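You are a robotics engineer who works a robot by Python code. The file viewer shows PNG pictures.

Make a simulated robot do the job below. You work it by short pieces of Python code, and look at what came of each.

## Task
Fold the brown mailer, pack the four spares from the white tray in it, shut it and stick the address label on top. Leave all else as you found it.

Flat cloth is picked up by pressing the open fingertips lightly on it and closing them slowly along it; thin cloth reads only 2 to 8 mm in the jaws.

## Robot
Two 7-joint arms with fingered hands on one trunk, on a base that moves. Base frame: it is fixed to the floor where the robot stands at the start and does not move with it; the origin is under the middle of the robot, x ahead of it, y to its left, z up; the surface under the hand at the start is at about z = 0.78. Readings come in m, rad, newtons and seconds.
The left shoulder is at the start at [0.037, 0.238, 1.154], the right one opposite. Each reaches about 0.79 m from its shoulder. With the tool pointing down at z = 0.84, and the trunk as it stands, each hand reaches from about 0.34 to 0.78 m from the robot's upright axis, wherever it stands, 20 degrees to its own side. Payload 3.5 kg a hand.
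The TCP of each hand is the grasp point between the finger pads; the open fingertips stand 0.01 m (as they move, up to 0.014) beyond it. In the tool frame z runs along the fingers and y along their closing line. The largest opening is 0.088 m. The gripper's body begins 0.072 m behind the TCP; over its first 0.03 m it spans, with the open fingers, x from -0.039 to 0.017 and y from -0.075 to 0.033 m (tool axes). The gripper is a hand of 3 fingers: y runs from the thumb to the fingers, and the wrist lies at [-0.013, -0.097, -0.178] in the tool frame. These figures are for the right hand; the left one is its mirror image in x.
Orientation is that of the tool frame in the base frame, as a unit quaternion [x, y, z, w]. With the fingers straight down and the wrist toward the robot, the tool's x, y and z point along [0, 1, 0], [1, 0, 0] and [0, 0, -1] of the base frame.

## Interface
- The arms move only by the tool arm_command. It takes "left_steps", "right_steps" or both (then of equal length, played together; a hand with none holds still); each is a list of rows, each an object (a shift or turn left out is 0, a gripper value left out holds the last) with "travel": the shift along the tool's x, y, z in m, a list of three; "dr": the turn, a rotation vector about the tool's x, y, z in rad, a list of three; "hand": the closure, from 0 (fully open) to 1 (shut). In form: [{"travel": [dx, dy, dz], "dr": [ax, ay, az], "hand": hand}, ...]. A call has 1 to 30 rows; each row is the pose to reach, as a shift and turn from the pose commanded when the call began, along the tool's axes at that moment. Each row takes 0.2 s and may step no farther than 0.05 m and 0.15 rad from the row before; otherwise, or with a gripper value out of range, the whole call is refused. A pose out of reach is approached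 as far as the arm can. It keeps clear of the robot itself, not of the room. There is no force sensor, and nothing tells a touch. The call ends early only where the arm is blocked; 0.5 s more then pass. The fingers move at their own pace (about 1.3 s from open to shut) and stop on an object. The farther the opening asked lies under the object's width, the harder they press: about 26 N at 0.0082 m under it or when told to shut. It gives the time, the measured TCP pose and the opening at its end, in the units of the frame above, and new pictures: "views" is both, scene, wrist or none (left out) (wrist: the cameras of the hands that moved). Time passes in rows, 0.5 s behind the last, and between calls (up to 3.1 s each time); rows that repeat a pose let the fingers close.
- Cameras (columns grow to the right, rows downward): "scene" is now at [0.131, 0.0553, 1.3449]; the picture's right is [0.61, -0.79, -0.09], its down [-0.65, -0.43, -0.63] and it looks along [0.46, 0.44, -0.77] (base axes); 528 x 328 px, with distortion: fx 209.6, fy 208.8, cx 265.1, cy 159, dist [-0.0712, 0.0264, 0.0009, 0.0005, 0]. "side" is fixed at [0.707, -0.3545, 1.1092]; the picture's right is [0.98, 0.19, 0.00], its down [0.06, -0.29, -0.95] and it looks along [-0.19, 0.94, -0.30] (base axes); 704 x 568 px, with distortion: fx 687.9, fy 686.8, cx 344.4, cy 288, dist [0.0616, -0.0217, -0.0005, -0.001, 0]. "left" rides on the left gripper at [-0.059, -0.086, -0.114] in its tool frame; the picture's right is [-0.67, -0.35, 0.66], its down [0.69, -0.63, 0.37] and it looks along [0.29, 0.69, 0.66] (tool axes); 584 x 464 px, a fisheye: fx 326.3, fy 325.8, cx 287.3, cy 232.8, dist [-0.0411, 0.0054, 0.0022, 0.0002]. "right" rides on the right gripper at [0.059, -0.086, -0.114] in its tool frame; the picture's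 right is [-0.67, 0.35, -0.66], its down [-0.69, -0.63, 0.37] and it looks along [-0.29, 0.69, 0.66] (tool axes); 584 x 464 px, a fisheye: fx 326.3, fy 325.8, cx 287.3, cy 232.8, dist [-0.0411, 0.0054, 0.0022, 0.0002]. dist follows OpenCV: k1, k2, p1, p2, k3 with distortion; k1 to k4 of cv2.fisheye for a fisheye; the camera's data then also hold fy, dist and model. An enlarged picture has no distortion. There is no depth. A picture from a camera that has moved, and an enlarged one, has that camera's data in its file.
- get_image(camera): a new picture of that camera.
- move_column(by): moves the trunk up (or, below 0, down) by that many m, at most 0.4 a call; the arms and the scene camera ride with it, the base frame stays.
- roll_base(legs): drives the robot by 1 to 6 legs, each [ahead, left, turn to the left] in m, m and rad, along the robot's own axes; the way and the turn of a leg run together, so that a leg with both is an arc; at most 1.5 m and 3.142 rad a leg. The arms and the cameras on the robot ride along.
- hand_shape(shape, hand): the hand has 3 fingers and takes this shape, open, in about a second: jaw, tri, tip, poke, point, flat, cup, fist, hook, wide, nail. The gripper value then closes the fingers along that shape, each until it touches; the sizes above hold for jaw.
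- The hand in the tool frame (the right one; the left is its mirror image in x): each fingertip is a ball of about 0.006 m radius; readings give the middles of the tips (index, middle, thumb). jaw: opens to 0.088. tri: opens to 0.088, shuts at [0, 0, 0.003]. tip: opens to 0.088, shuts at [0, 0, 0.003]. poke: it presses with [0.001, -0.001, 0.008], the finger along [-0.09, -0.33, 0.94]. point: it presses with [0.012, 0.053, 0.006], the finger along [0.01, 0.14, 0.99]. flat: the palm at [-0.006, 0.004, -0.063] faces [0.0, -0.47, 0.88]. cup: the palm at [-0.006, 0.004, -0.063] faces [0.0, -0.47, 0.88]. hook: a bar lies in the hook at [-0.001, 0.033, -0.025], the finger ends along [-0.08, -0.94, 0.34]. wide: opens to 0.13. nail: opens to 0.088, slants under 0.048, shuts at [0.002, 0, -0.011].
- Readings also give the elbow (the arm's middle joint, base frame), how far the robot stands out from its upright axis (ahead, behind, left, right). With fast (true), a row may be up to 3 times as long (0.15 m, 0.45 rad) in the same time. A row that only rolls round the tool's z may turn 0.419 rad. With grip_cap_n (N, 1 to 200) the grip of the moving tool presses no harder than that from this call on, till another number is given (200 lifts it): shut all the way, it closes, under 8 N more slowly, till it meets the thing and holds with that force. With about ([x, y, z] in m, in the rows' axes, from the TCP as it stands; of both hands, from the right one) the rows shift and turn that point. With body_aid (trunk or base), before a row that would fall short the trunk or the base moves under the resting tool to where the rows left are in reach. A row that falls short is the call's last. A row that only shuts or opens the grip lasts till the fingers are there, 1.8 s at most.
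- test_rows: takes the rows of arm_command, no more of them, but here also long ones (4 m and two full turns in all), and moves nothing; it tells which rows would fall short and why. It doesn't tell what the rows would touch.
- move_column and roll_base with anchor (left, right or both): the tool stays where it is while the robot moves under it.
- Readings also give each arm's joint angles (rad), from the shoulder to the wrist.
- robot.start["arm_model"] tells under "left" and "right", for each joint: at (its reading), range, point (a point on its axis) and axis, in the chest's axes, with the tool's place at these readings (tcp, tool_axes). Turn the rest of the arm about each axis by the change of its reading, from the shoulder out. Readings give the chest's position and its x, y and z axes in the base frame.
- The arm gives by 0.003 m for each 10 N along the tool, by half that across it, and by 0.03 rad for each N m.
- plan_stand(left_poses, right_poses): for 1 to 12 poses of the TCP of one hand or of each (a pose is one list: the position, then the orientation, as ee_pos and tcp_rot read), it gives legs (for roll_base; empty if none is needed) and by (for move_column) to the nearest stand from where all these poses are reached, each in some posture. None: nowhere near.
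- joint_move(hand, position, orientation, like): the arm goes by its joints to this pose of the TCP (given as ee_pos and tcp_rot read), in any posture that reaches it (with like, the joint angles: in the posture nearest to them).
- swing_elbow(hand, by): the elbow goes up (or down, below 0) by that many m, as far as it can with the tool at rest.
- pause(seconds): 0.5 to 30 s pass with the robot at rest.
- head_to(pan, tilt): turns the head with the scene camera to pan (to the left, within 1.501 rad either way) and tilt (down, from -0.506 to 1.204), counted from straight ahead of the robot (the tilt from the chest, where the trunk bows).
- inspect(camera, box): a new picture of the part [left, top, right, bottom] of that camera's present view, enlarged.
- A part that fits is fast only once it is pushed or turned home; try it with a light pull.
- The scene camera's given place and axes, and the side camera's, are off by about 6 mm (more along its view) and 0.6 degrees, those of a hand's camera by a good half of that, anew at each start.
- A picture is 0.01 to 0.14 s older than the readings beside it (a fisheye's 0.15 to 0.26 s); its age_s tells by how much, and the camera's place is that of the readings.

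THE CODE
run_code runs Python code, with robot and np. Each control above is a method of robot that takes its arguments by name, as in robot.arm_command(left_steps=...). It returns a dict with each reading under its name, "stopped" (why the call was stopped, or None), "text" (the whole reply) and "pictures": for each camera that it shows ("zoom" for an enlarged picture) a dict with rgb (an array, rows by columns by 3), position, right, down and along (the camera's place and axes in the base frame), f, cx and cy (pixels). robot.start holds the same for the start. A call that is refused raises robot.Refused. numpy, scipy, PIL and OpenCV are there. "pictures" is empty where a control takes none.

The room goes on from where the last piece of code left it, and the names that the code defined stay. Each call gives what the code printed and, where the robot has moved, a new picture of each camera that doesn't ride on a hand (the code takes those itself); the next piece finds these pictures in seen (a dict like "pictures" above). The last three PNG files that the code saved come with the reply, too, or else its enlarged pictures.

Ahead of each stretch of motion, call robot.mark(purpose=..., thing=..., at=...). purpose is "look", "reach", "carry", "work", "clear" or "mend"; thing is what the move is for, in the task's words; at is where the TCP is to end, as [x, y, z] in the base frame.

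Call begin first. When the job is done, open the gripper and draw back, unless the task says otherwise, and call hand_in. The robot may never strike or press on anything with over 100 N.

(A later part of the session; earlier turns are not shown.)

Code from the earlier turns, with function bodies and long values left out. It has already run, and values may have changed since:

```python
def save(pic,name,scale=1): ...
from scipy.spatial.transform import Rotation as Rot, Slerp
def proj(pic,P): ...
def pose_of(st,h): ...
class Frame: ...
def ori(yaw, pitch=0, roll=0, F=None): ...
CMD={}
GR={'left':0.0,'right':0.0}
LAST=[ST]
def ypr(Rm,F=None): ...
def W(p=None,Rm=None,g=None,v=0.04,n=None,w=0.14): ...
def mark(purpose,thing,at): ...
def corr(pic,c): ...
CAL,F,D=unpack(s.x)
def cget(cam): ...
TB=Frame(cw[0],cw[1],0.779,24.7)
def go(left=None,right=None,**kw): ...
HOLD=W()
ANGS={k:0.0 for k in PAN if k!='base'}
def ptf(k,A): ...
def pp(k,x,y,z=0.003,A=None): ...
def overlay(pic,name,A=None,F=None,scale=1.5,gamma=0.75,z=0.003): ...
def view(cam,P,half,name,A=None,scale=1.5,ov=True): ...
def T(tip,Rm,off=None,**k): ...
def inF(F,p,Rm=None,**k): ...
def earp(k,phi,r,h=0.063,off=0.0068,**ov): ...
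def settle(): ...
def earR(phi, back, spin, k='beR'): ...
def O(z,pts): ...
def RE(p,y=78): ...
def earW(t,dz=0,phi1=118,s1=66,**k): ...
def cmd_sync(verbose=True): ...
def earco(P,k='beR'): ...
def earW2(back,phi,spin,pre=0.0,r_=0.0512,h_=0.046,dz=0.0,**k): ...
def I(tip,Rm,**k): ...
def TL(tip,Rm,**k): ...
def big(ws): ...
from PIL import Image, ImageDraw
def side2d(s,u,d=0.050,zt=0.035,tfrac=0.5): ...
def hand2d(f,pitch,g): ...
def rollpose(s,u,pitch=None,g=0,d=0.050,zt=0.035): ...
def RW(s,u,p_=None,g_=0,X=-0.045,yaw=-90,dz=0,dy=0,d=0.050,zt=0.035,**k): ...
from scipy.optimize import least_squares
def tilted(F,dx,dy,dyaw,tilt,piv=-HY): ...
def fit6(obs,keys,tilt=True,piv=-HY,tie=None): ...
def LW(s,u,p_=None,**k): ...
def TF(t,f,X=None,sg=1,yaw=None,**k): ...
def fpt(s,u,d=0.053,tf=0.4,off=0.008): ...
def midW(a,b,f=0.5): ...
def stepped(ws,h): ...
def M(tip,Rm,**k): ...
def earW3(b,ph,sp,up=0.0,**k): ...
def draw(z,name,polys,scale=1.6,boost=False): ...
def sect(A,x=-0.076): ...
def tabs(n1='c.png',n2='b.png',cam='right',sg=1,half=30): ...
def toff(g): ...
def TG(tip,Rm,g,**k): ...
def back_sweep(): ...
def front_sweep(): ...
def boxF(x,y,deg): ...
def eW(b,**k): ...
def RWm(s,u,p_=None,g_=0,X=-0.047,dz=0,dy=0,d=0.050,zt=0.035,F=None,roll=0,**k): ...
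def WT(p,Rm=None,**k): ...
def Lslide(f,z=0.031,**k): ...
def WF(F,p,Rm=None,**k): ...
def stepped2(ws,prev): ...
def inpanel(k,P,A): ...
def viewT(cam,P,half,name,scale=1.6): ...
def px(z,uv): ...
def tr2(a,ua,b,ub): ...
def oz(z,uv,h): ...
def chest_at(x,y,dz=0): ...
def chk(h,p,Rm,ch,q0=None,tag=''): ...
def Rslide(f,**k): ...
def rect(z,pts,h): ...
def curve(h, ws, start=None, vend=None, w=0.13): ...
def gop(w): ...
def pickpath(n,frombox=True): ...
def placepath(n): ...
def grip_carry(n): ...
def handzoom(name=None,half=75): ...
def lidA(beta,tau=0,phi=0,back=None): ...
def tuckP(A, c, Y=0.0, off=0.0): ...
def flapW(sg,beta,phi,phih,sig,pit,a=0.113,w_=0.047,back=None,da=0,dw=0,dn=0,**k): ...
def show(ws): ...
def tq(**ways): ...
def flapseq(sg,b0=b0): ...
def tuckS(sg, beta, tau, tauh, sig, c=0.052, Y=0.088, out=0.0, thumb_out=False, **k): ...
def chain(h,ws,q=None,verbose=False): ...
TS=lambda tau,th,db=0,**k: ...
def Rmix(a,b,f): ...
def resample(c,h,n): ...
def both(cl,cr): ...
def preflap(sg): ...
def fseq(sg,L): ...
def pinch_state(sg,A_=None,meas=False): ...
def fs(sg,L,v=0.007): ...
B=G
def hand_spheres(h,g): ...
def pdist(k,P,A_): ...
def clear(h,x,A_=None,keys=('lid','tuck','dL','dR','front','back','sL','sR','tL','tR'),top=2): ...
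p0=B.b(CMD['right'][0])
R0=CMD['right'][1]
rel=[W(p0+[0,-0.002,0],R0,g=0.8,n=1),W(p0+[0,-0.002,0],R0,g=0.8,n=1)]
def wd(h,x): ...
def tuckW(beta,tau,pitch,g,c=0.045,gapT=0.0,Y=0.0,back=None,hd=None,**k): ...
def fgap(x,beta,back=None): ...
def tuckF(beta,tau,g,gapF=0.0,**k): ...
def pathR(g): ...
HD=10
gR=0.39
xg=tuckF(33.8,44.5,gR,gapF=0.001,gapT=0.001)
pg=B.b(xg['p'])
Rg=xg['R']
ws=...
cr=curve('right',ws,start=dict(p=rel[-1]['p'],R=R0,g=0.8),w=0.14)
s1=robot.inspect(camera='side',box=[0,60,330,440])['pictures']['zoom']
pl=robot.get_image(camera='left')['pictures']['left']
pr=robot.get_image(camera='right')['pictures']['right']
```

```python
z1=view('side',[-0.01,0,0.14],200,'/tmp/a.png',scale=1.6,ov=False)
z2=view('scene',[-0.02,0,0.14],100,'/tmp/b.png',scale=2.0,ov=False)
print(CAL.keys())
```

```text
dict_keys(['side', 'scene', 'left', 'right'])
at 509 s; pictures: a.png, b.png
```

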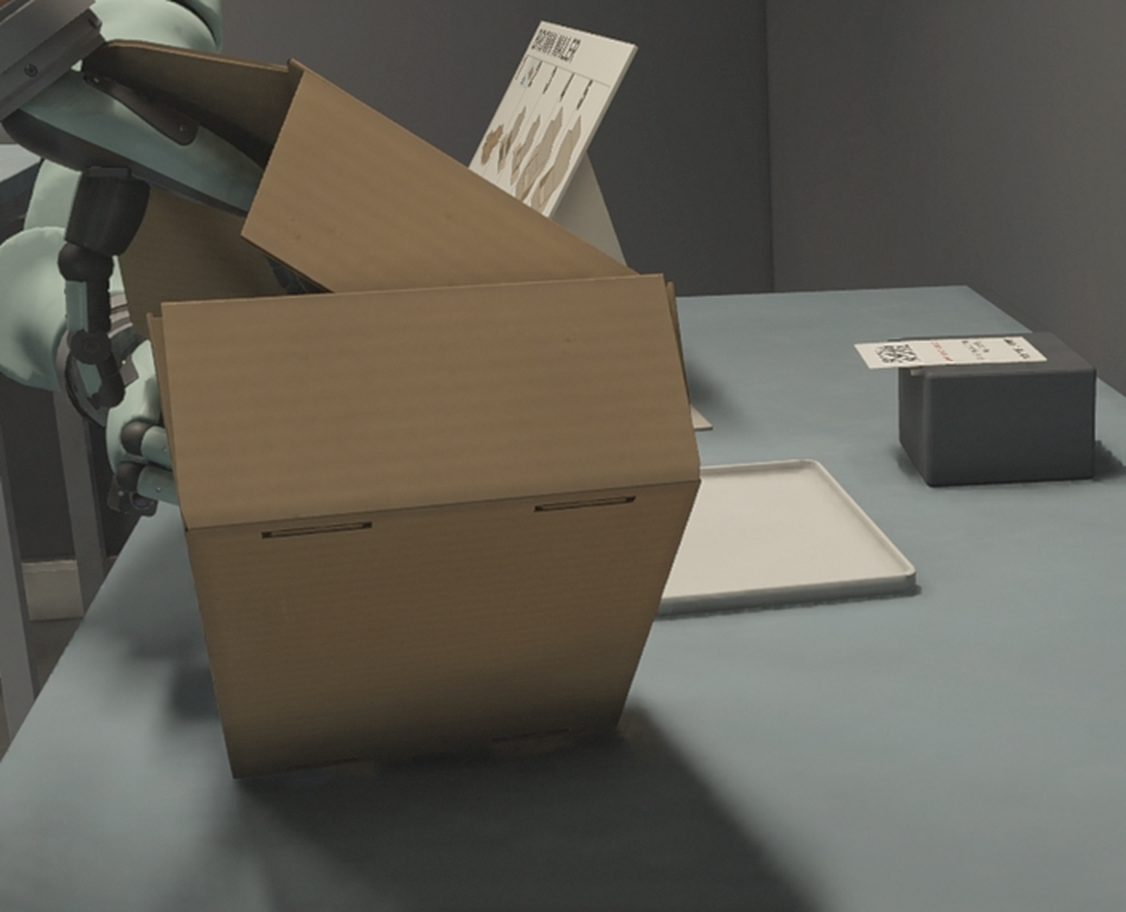

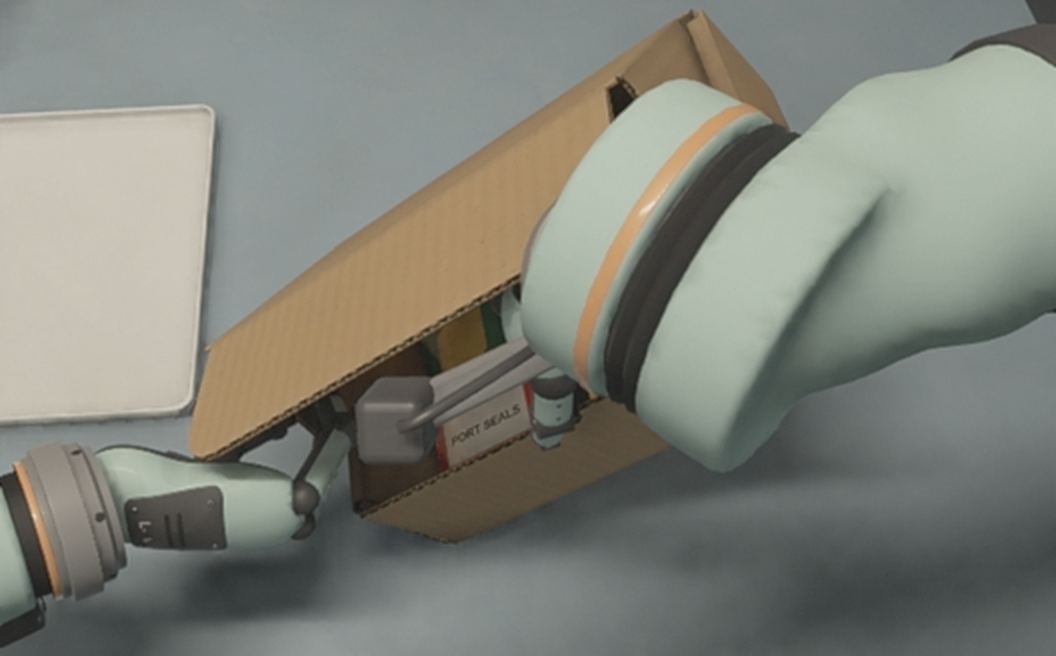

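```python
class F6:
    def __init__(s,o,R): s.o=np.array(o); s.R=np.array(R)
    def w(s,p): return np.asarray(p)@s.R.T+s.o
    def b(s,p): return (np.asarray(p)-s.o)@s.R
def fitfull(obs,keys,x0):
    def un(x):
        A=dict(ANGS); A.update(zip(keys,x[6:])); return A,F6(B.w(x[:3]/1000),B.R@Rot.from_euler('ZXY',x[3:6],degrees=True).as_matrix())
    def f(x):
        A,H=un(x); return np.concatenate([(proj(pic,H.w(pp(k,a,b,c,A)))+0.5)*pic.get('scale',1)-0.5-np.array(uv) for pic,uv,k,a,b,c in obs])
    s=least_squares(f,list(x0)+[ANGS[k] for k in keys],loss='soft_l1',f_scale=3); A,H=un(s.x)
    print('pos',np.round(s.x[:3],1),'yaw,rollX,pitchY',np.round(s.x[3:6],1),{k:round(float(A[k]),1) for k in keys},'beta',round(180-A['back']-A['lid'],1),'\nres',np.round(s.fun).astype(int).tolist()); return A,H,s.x
zl=corr(pl,CAL['left']); zl['scale']=1.7; zr=corr(pr,CAL['right']); zr['scale']=1.7
obs=[(z1,(187,529),'base',-0.0805,-0.1245,0),(z1,(699,479),'base',0.0805,-0.1245,0),(z1,(233,777),'base',-0.0805,0.1245,0),(z1,(617,729),'base',0.0805,0.1245,0),
(z1,(162,303),'sR',-0.0805,-0.2035,0),(z1,(662,274),'sR',0.0805,-0.2035,0),(z1,(149,314),'front',-0.1565,-0.12,0),(z1,(243,234),'dR',0.2803,-0.1804,0),(z1,(293,61),'lid',0.311,-0.1125,0),(z1,(303,70),'dR',0.302,-0.1125,0),
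(z2,(362,515),'front',-0.1565,0.12,0.0015),(z2,(457,543),'front',-0.0788,0.12,0),(z2,(207,349),'lid',0.311,0.1125,0),(z2,(620,77),'lid',0.311,-0.1125,0),(z2,(213,456),'tuck',0.383,0.086,0.0015),
(zr,(173,457),'front',-0.1565,0.12,0.0015),(zr,(779,683),'front',-0.1565,-0.12,0.0015),(zr,(700,727),'front',-0.0788,-0.12,0),(zr,(205,168),'lid',0.311,0.1125,0),(zr,(912,338),'lid',0.311,-0.1125,0),(zr,(62,217),'tuck',0.383,0.086,0.0015),
(zl,(668,211),'base',-0.0805,0.1245,0),(zl,(778,528),'base',0.0805,0.1245,0),(zl,(342,672),'lid',0.311,0.1125,0.0015),(zl,(540,285),'front',-0.1565,0.12,0.0015)]
A6,H6,x6=fitfull(obs,['back','lid','tuck','front','dR'],[0,-30,70,0,-35,0])
overlay(z1,'/tmp/a.png',A6,F=H6,scale=1.6); overlay(zr,'/tmp/b.png',A6,F=H6,scale=1.7); overlay(zl,'/tmp/c.png',A6,F=H6,scale=1.7)
for sx in (1,-1):
    for sy in (1,-1): print(sx,sy,np.round(B.b(H6.w([sx*0.0805,sy*0.1245,0]))*1000,1))
for h in ('left','right'):
    p,Q=pose_of(LAST[0],h); Q=Q.as_matrix(); print(h,'TCP in box',np.round(H6.b(p)*1000,1),'tips',np.round(H6.b(p+np.array(LAST[0][h+'_fingertips'])@Q.T)*1000,1).tolist(),'axes',np.round(H6.R.T@Q,2).T.tolist())
```

```text
pos [ 25.7 -44.9  80.9] yaw,rollX,pitchY [ 10.3 -40.3   0. ] {'back': 86.5, 'lid': 52.5, 'tuck': 24.0, 'front': 86.2, 'dR': 88.1} beta 41.0 
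res [-2, 3, 7, 2, -3, 2, 0, -4, -1, -5, 1, -5, -2, 0, 0, 0, -3, -1, 7, 3, -1, 0, 2, -1, -1, 0, 1, -1, 0, -3, 1, 0, -1, -1, -4, -3, -2, -2, 9, -1, -2, 1, 5, -1, 3, -2, 10, -3, -3, 4]
1 1 [88.  62.9  0.4]
1 -1 [ 121.9 -124.   161.4]
-1 1 [-70.4  34.3   0.4]
-1 -1 [ -36.6 -152.7  161.4]
left TCP in box [-36.8 108.8 116.3] tips [[-36.8, 109.6, 110.2], [-33.2, 105.2, 124.2], [-32.3, 119.1, 117.2]] axes [[0.35, -0.66, 0.67], [-0.49, -0.73, -0.47], [0.8, -0.16, -0.57]]
right TCP in box [-73.  -12.  114.5] tips [[-40.6, -5.9, 114.1], [-39.8, -16.7, 106.0], [-107.1, -10.4, 112.7]] axes [[0.0, 0.76, 0.65], [1.0, 0.02, -0.03], [-0.04, 0.65, -0.76]]
at 509 s; pictures: a.png, b.png, c.png
```

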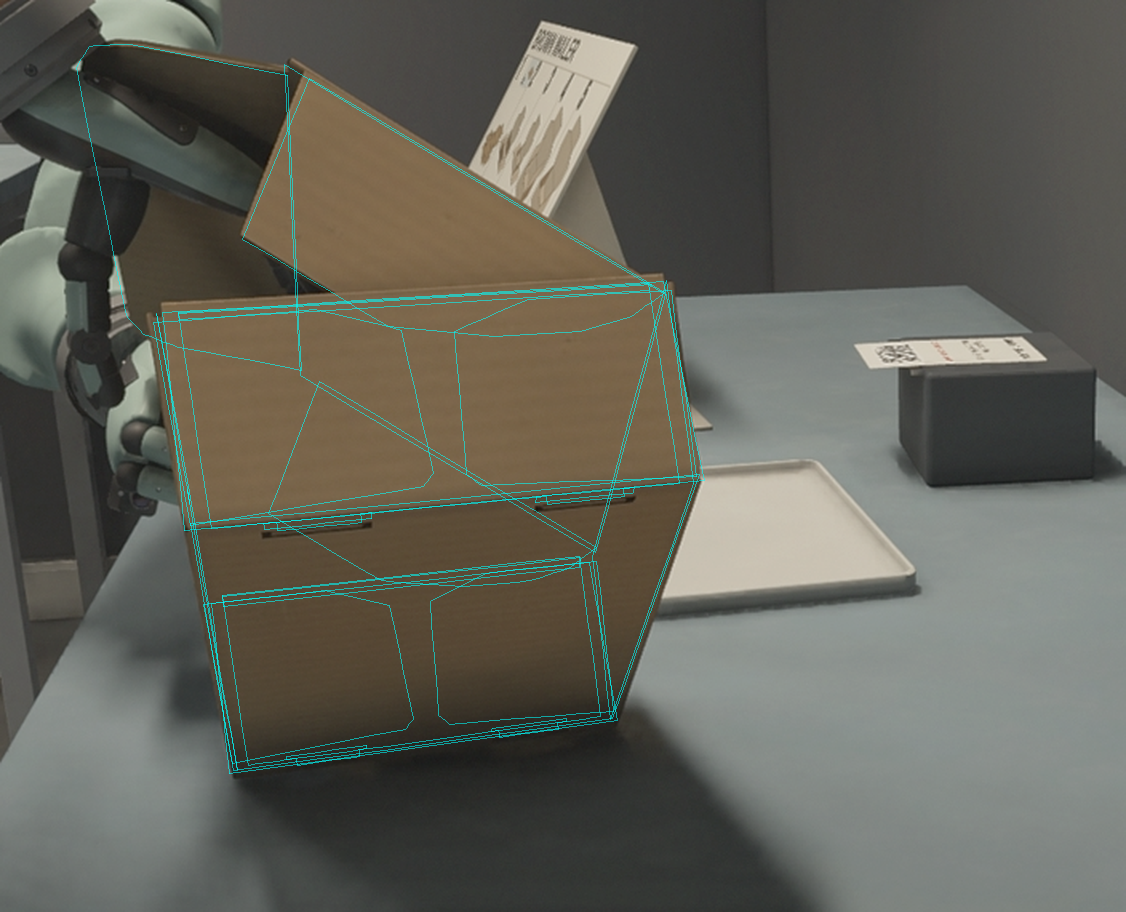

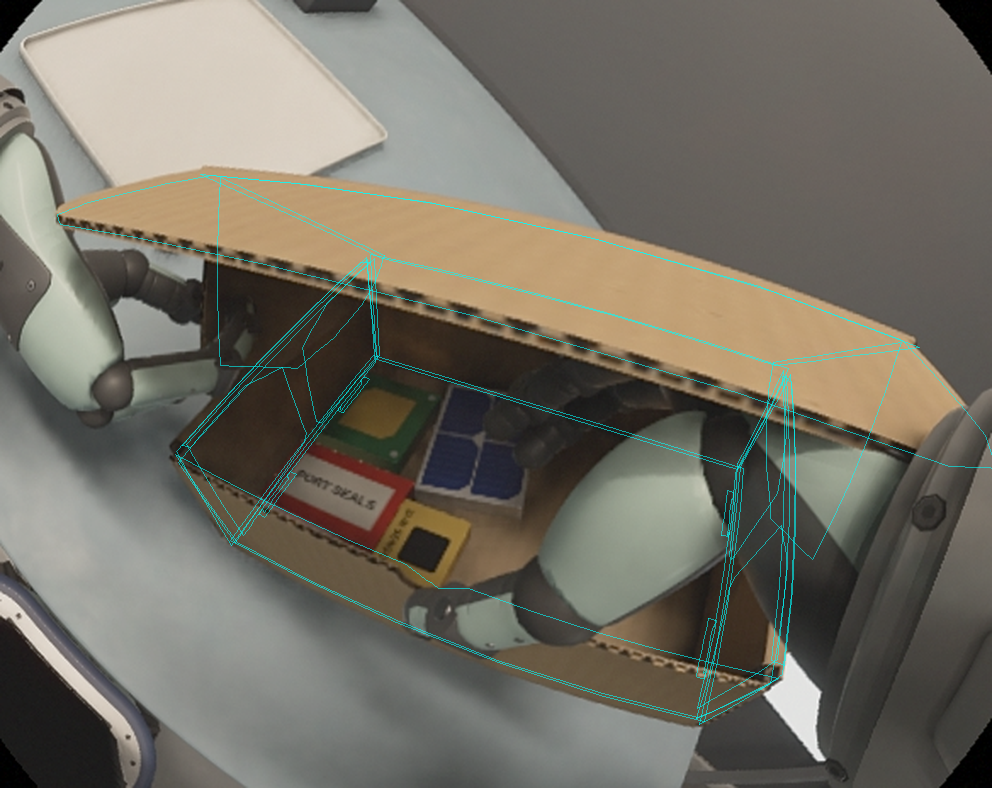

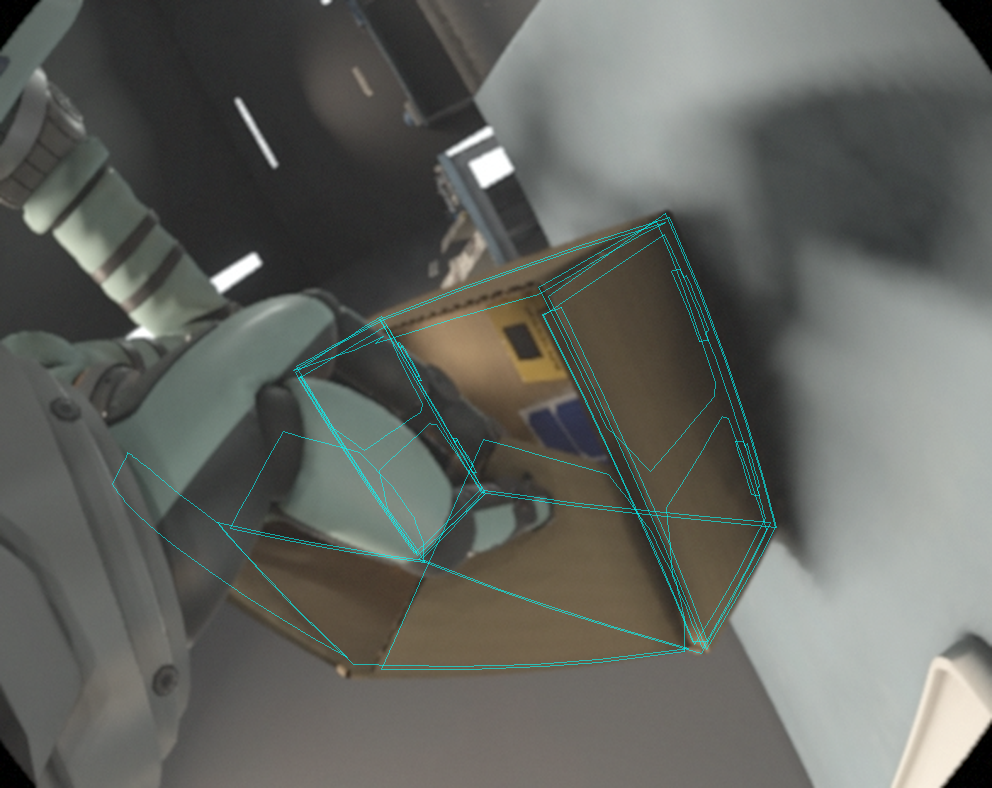

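```python
z4=robot.inspect(camera='right',box=[120,190,340,370])['pictures']['zoom']; z4=corr(z4,CAL['right'])
save({'rgb':(255*(z4['rgb']/255.)**0.55).astype(np.uint8)},'/tmp/a.png',1.8)
overlay(z4,'/tmp/b.png',A6,F=H6,scale=1.8,gamma=0.55)
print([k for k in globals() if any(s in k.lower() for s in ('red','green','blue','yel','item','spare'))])
```

```text
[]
at 509 s; pictures: a.png, b.png
```

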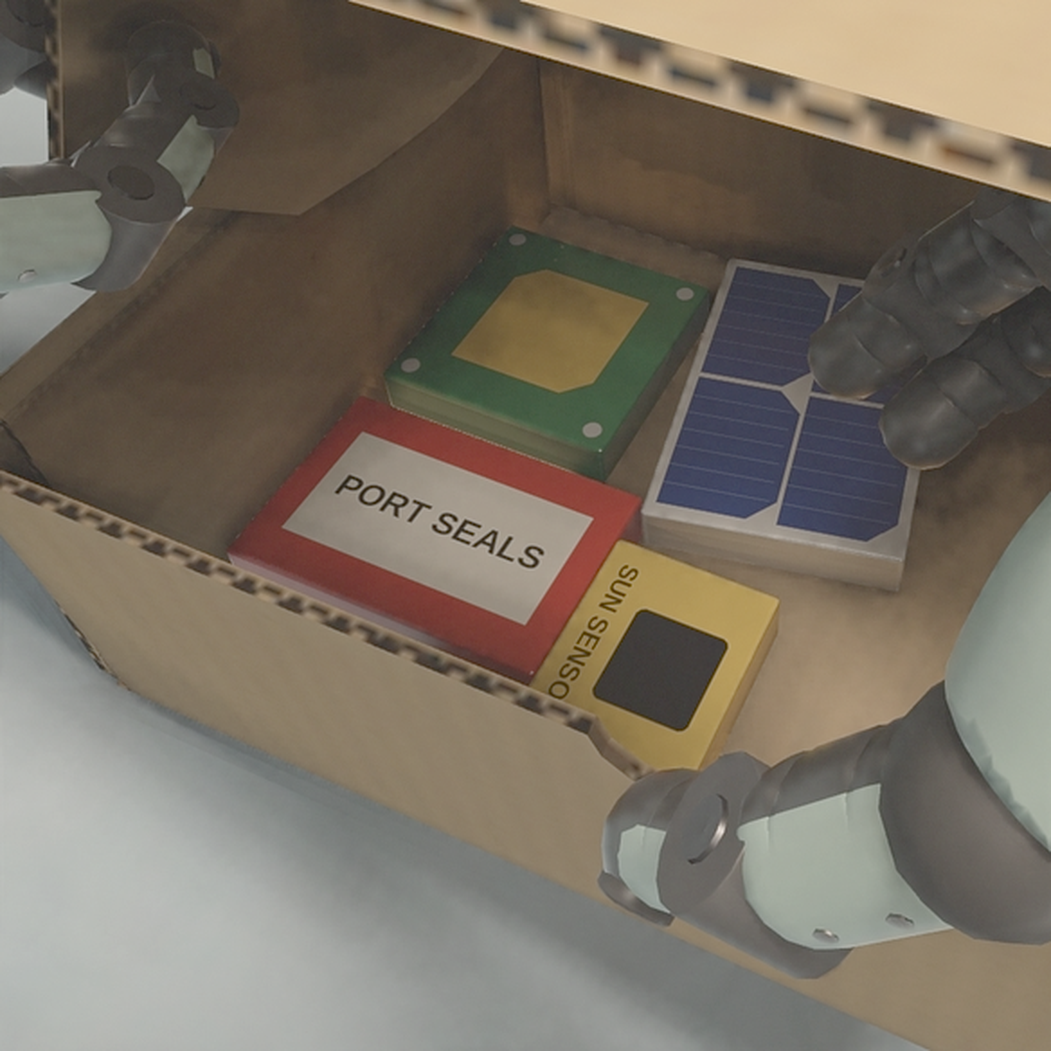

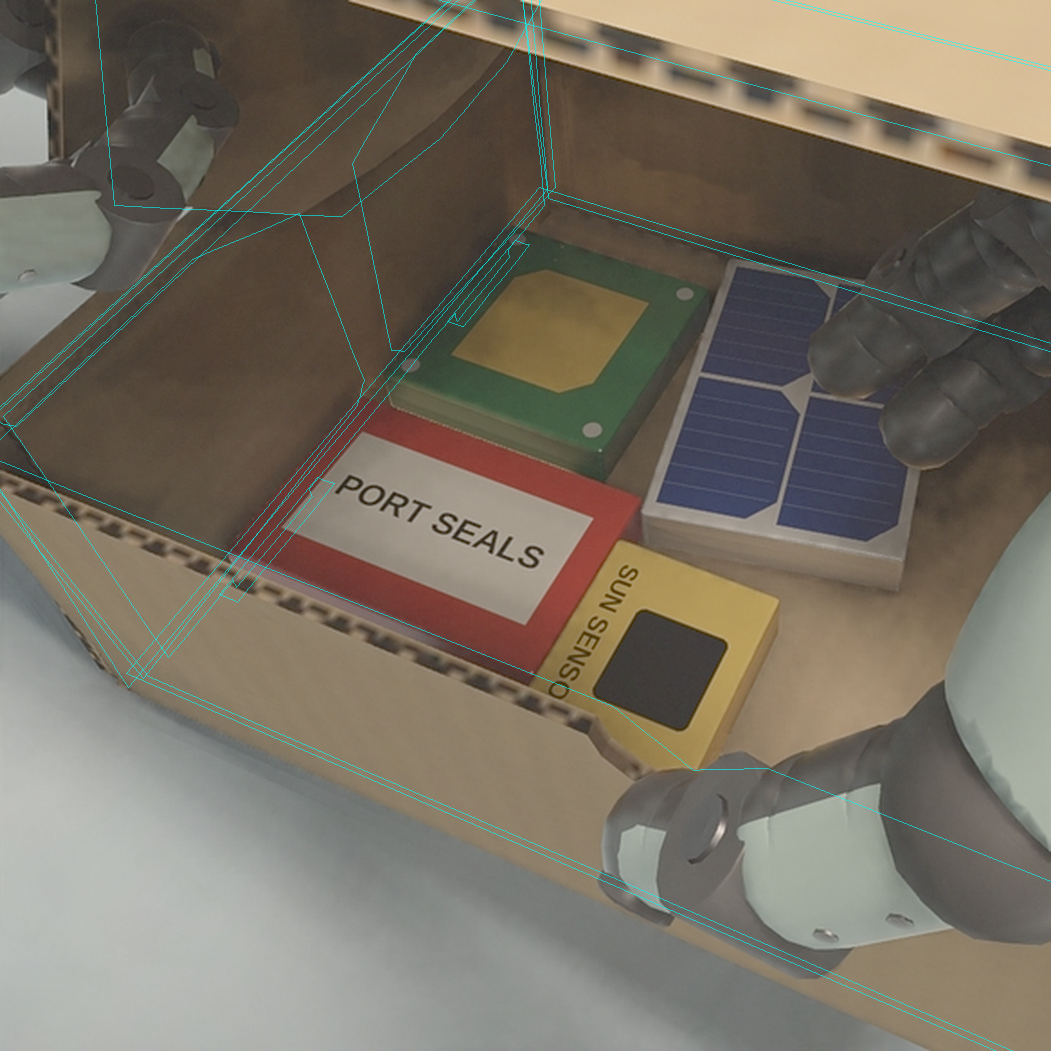

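```python
E0=H6.w([0,0.1245,0]); ax=H6.R[:,0].copy(); ax[2]=0; ax/=np.linalg.norm(ax); th=-x6[4]
def rotE(p,t): return E0+Rot.from_rotvec(ax*np.radians(t)).apply(p-E0)
o2=rotE(H6.o,th); B_prev=B; B2=Frame(o2[0],o2[1],0.779,B.deg+x6[3]); print(o2,np.round(TB.b(B2.o),4),B2.deg-TB.deg, np.round((Rot.from_rotvec(ax*np.radians(th)).as_matrix()@H6.R)[:,2],3))
B=B2; ANGS.update({k:A6[k] for k in ('back','lid','tuck','front','dR')}); ANGS['dL']=95
pL,RL=CMD['left']; pR,RR=CMD['right']
RLf=flapW(1,41,95,89,12,20)['R']
PL=pL+RL@np.array([0,0,0.003])
fr=[0.03,0.10,0.2,0.32,0.45,0.58,0.7,0.8,0.88,0.94,0.98,1.0]
cl=[];cr=[]
for f in fr:
    Rm=Rmix(RL,RLf,f); cl.append(dict(p=rotE(PL,th*f)-Rm@np.array([0,0,0.003]),R=Rm,g=None,v=0.0499,w=0.149,n=1))
    cr.append(dict(p=rotE(pR,th*f),R=Rot.from_rotvec(ax*np.radians(th*f)).as_matrix()@RR,g=None,v=0.0499,w=0.149,n=1))
print(tq(left=cl,right=cr))
print(np.round(B.b(cl[-1]['p'])*1000,1),ypr(cl[-1]['R']),np.round(B.b(cr[-1]['p'])*1000,1),ypr(cr[-1]['R']),[wd('right',x) for x in cr],[wd('left',x) for x in cl])
print(clear('right',dict(cr[-1],g=gR),top=5)); print(clear('left',dict(cl[-1],g=1),top=5))
print(chain('right',cr)[-3:],chain('left',cl)[-3:])
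# spheres over the side picture, to check the hand model
def drawsph(pic,name,scale):
    im=Image.fromarray((255*(pic['rgb']/255.)**0.7).astype(np.uint8)); im=im.resize((int(im.width*scale),int(im.height*scale)),Image.LANCZOS); d=ImageDraw.Draw(im,'RGBA')
    for h in ('right','left'):
        p,Q=pose_of(LAST[0],h); C,r,tag=hand_spheres(h,GR[h]); P=p+C@Q.as_matrix().T
        for c,rr in zip(P,r):
            uv=(proj(pic,c)+0.5)*scale-0.5; k=rr*pic['f']*scale/((c-pic['position'])@pic['along'])
            d.ellipse([uv[0]-k,uv[1]-k,uv[0]+k,uv[1]+k],outline=(255,0,0,160) if h=='right' else (255,255,0,160))
    im.save(name)
drawsph(z2,'/tmp/b.png',2.0); drawsph(corr(s1,CAL['side']),'/tmp/a.png',1.6)
```

```text
[0.40341233 0.25001554 0.77942077] [0.1956 0.3423 0.    ] 7.2358943411025685 [0. 0. 1.]
every row is in reach
[-37.7 107.5 115. ] [-92.   18.4  61. ] [-71.7 -11.1 113.3] [-0.3 -2.7 40.3] [0.284, 0.276, 0.267, 0.259, 0.255, 0.256, 0.262, 0.269, 0.277, 0.284, 0.288, 0.291] [0.313, 0.31, 0.307, 0.304, 0.302, 0.302, 0.302, 0.304, 0.305, 0.307, 0.308, 0.309]
[(-27, 'tuck', 'body'), (-1, 'lid', 'body'), (22, 'dR', 'body'), (33, 'front', 'thumb'), (74, 'tR', 'body')]
[(-3, 'dL', 'thumb'), (18, 'tuck', 'body'), (26, 'tL', 'thumb'), (30, 'sL', 'thumb'), (37, 'lid', 'finger')]
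[(0, 0.18, 4), (0, 0.2, 4), (0, 0.21, 4)] [(0, 0.27, 4), (0, 0.28, 4), (0, 0.28, 4)]
at 509 s; pictures: scene, side, b.png, a.png
```

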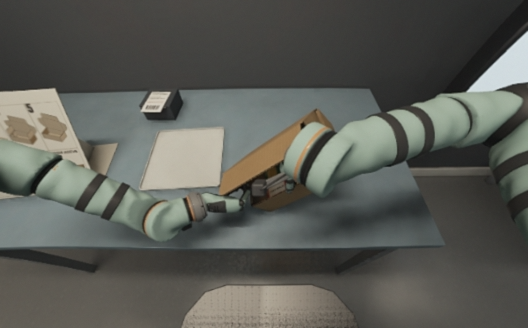

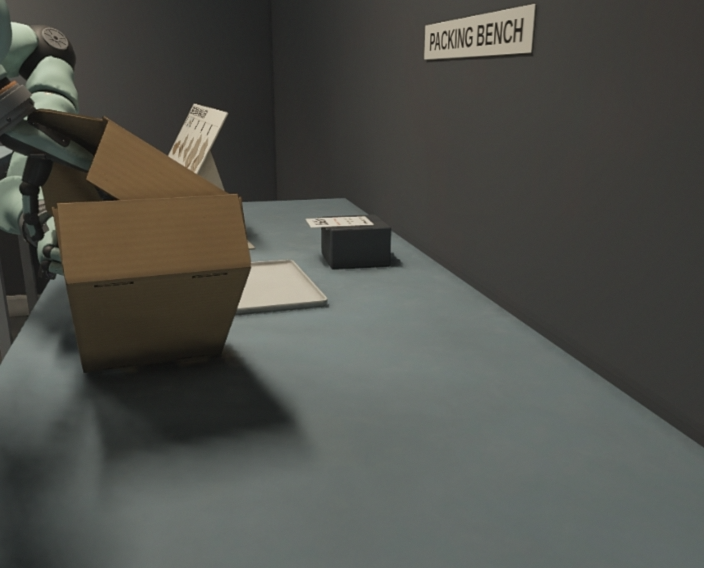

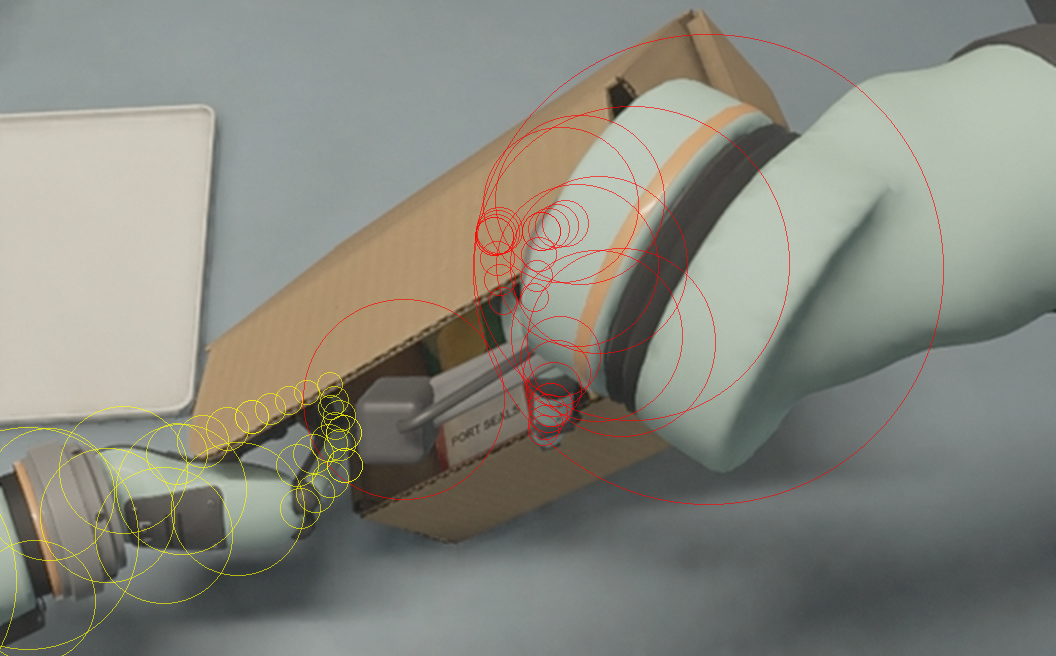

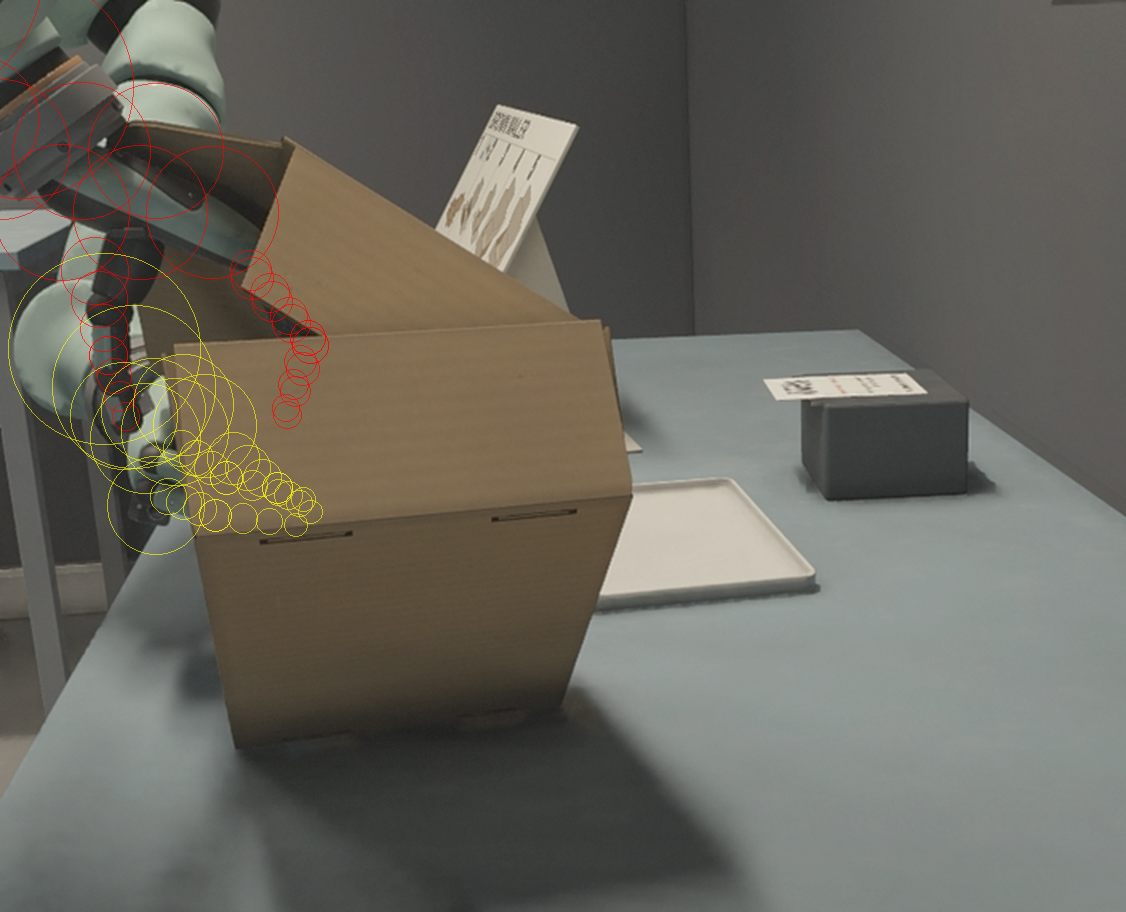

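```python
mark('mend','brown mailer (set it flat again)',B.b(cr[-1]['p']))
r=go(left=cl,right=cr)
z1=view('side',[-0.01,0,0.12],210,'/tmp/a.png',scale=1.6)
zr=cget('right'); overlay(zr,'/tmp/b.png',scale=1.7,gamma=0.6)
```

```text
left B [-38.4 108.  116. ] ypr [-92.   18.2  61.1] err [-0.7  0.6  1. ] [ 0.1 -0.1  0.2] gap 0.0026 q [ 1.51  0.78 -1.94  2.25 -0.26 -1.1   1.16]
    tipsB [[-39.0, 108.4, 111.8], [-34.2, 107.7, 123.7], [-31.8, 118.0, 115.8]] tool [[-4.0, -0.8, 1.3], [8.8, 0.2, 0.0], [2.8, -11.4, 2.1]]
right B [-70.7 -12.9 114.4] ypr [-0.4 -2.4 40.8] err [ 1.  -1.7  1.1] [ 0.6 -0.2 -0.3] gap 0.0544 q [ 0.69  1.37 -0.94  2.31  0.96 -0.58  1.6 ]
    tipsB [[-38.2, -6.8, 114.0], [-37.5, -17.5, 105.8], [-104.8, -11.3, 112.7]] tool [[4.5, 32.6, 3.1], [-9.0, 33.4, 2.2], [-0.1, -34.0, 3.6]]
at 512 s; pictures: scene, side, a.png, b.png
```

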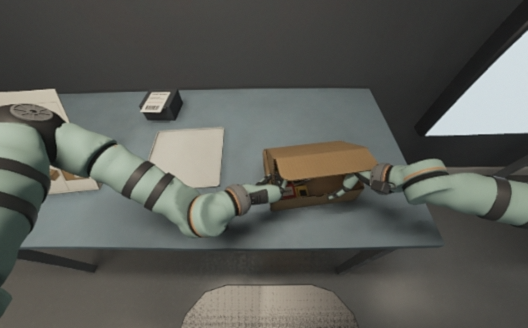

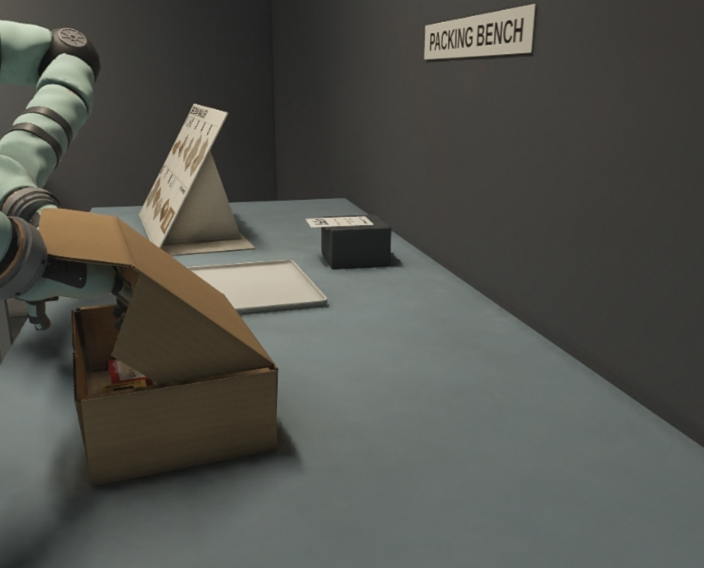

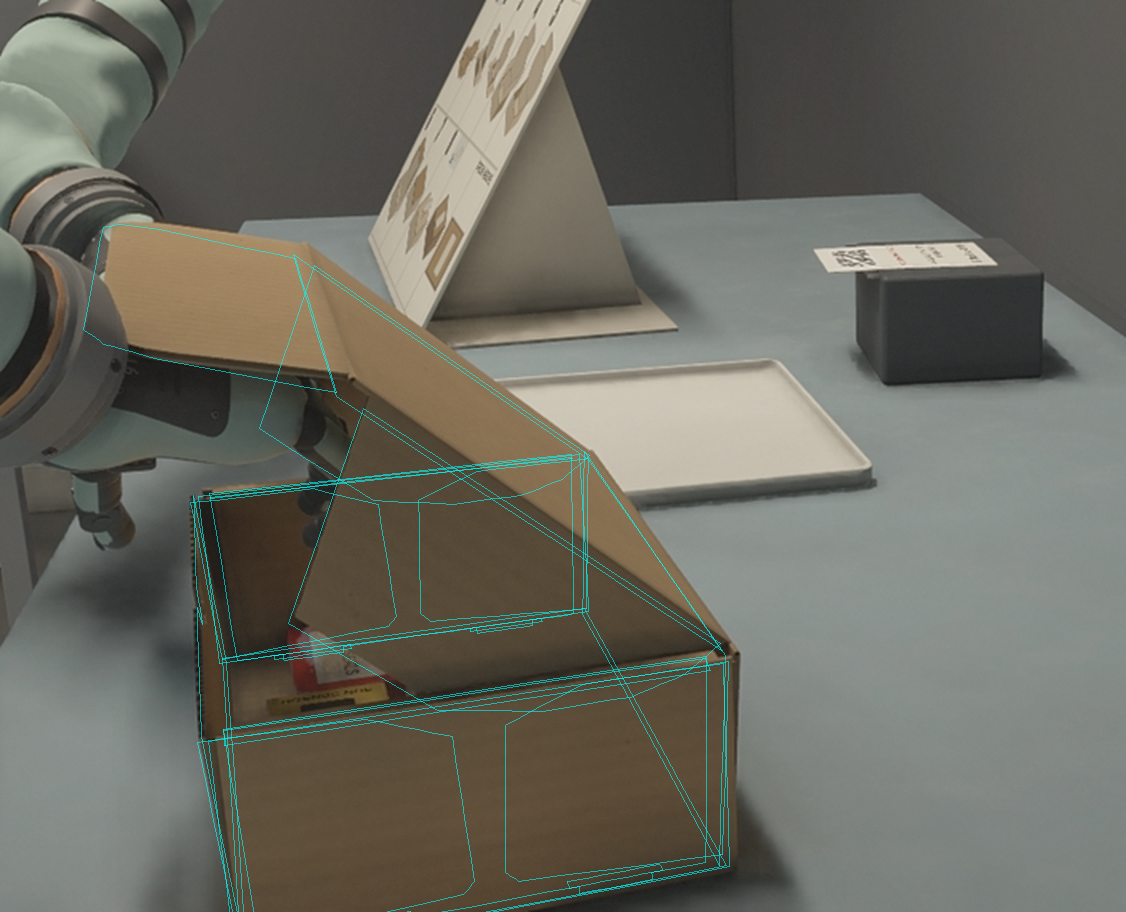

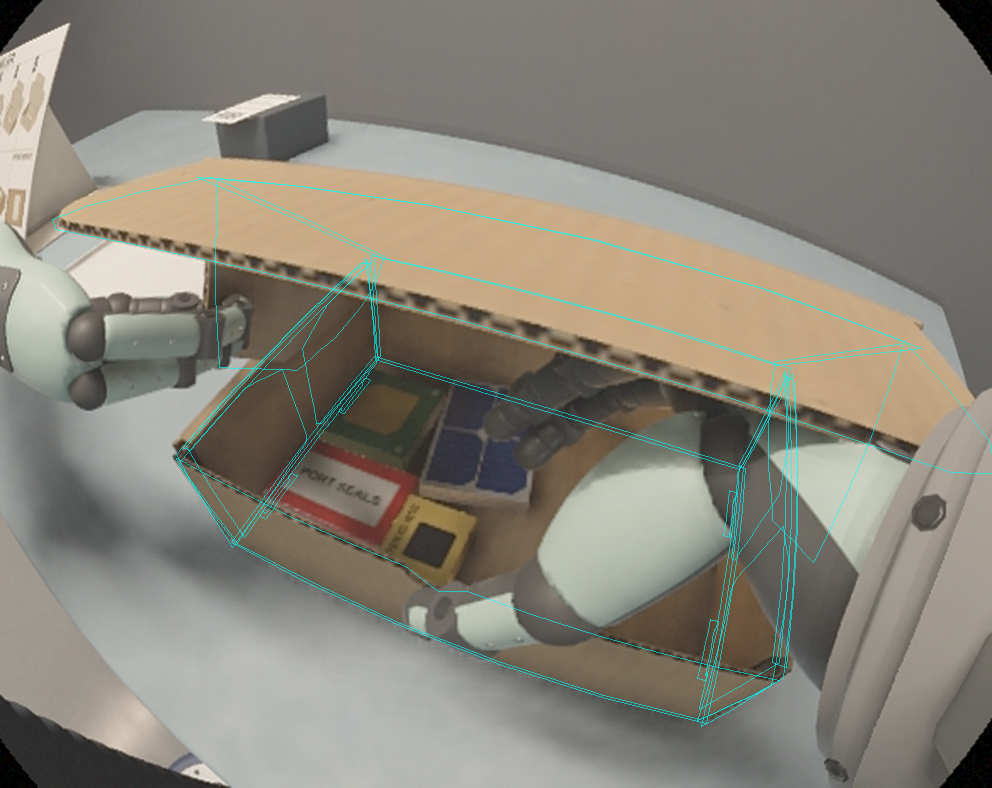

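```python
z1=view('side',[-0.01,0,0.10],215,'/tmp/a.png',scale=1.6,ov=False)
z2=view('scene',[-0.02,0,0.10],85,'/tmp/b.png',scale=2.0,ov=False)
z4=corr(robot.inspect(camera='right',box=[90,170,350,380])['pictures']['zoom'],CAL['right']); z4['scale']=1.8
save({'rgb':(255*(z4['rgb']/255.)**0.55).astype(np.uint8)},'/tmp/c.png',1.8)
```

```text
at 512 s; pictures: a.png, b.png, c.png
```

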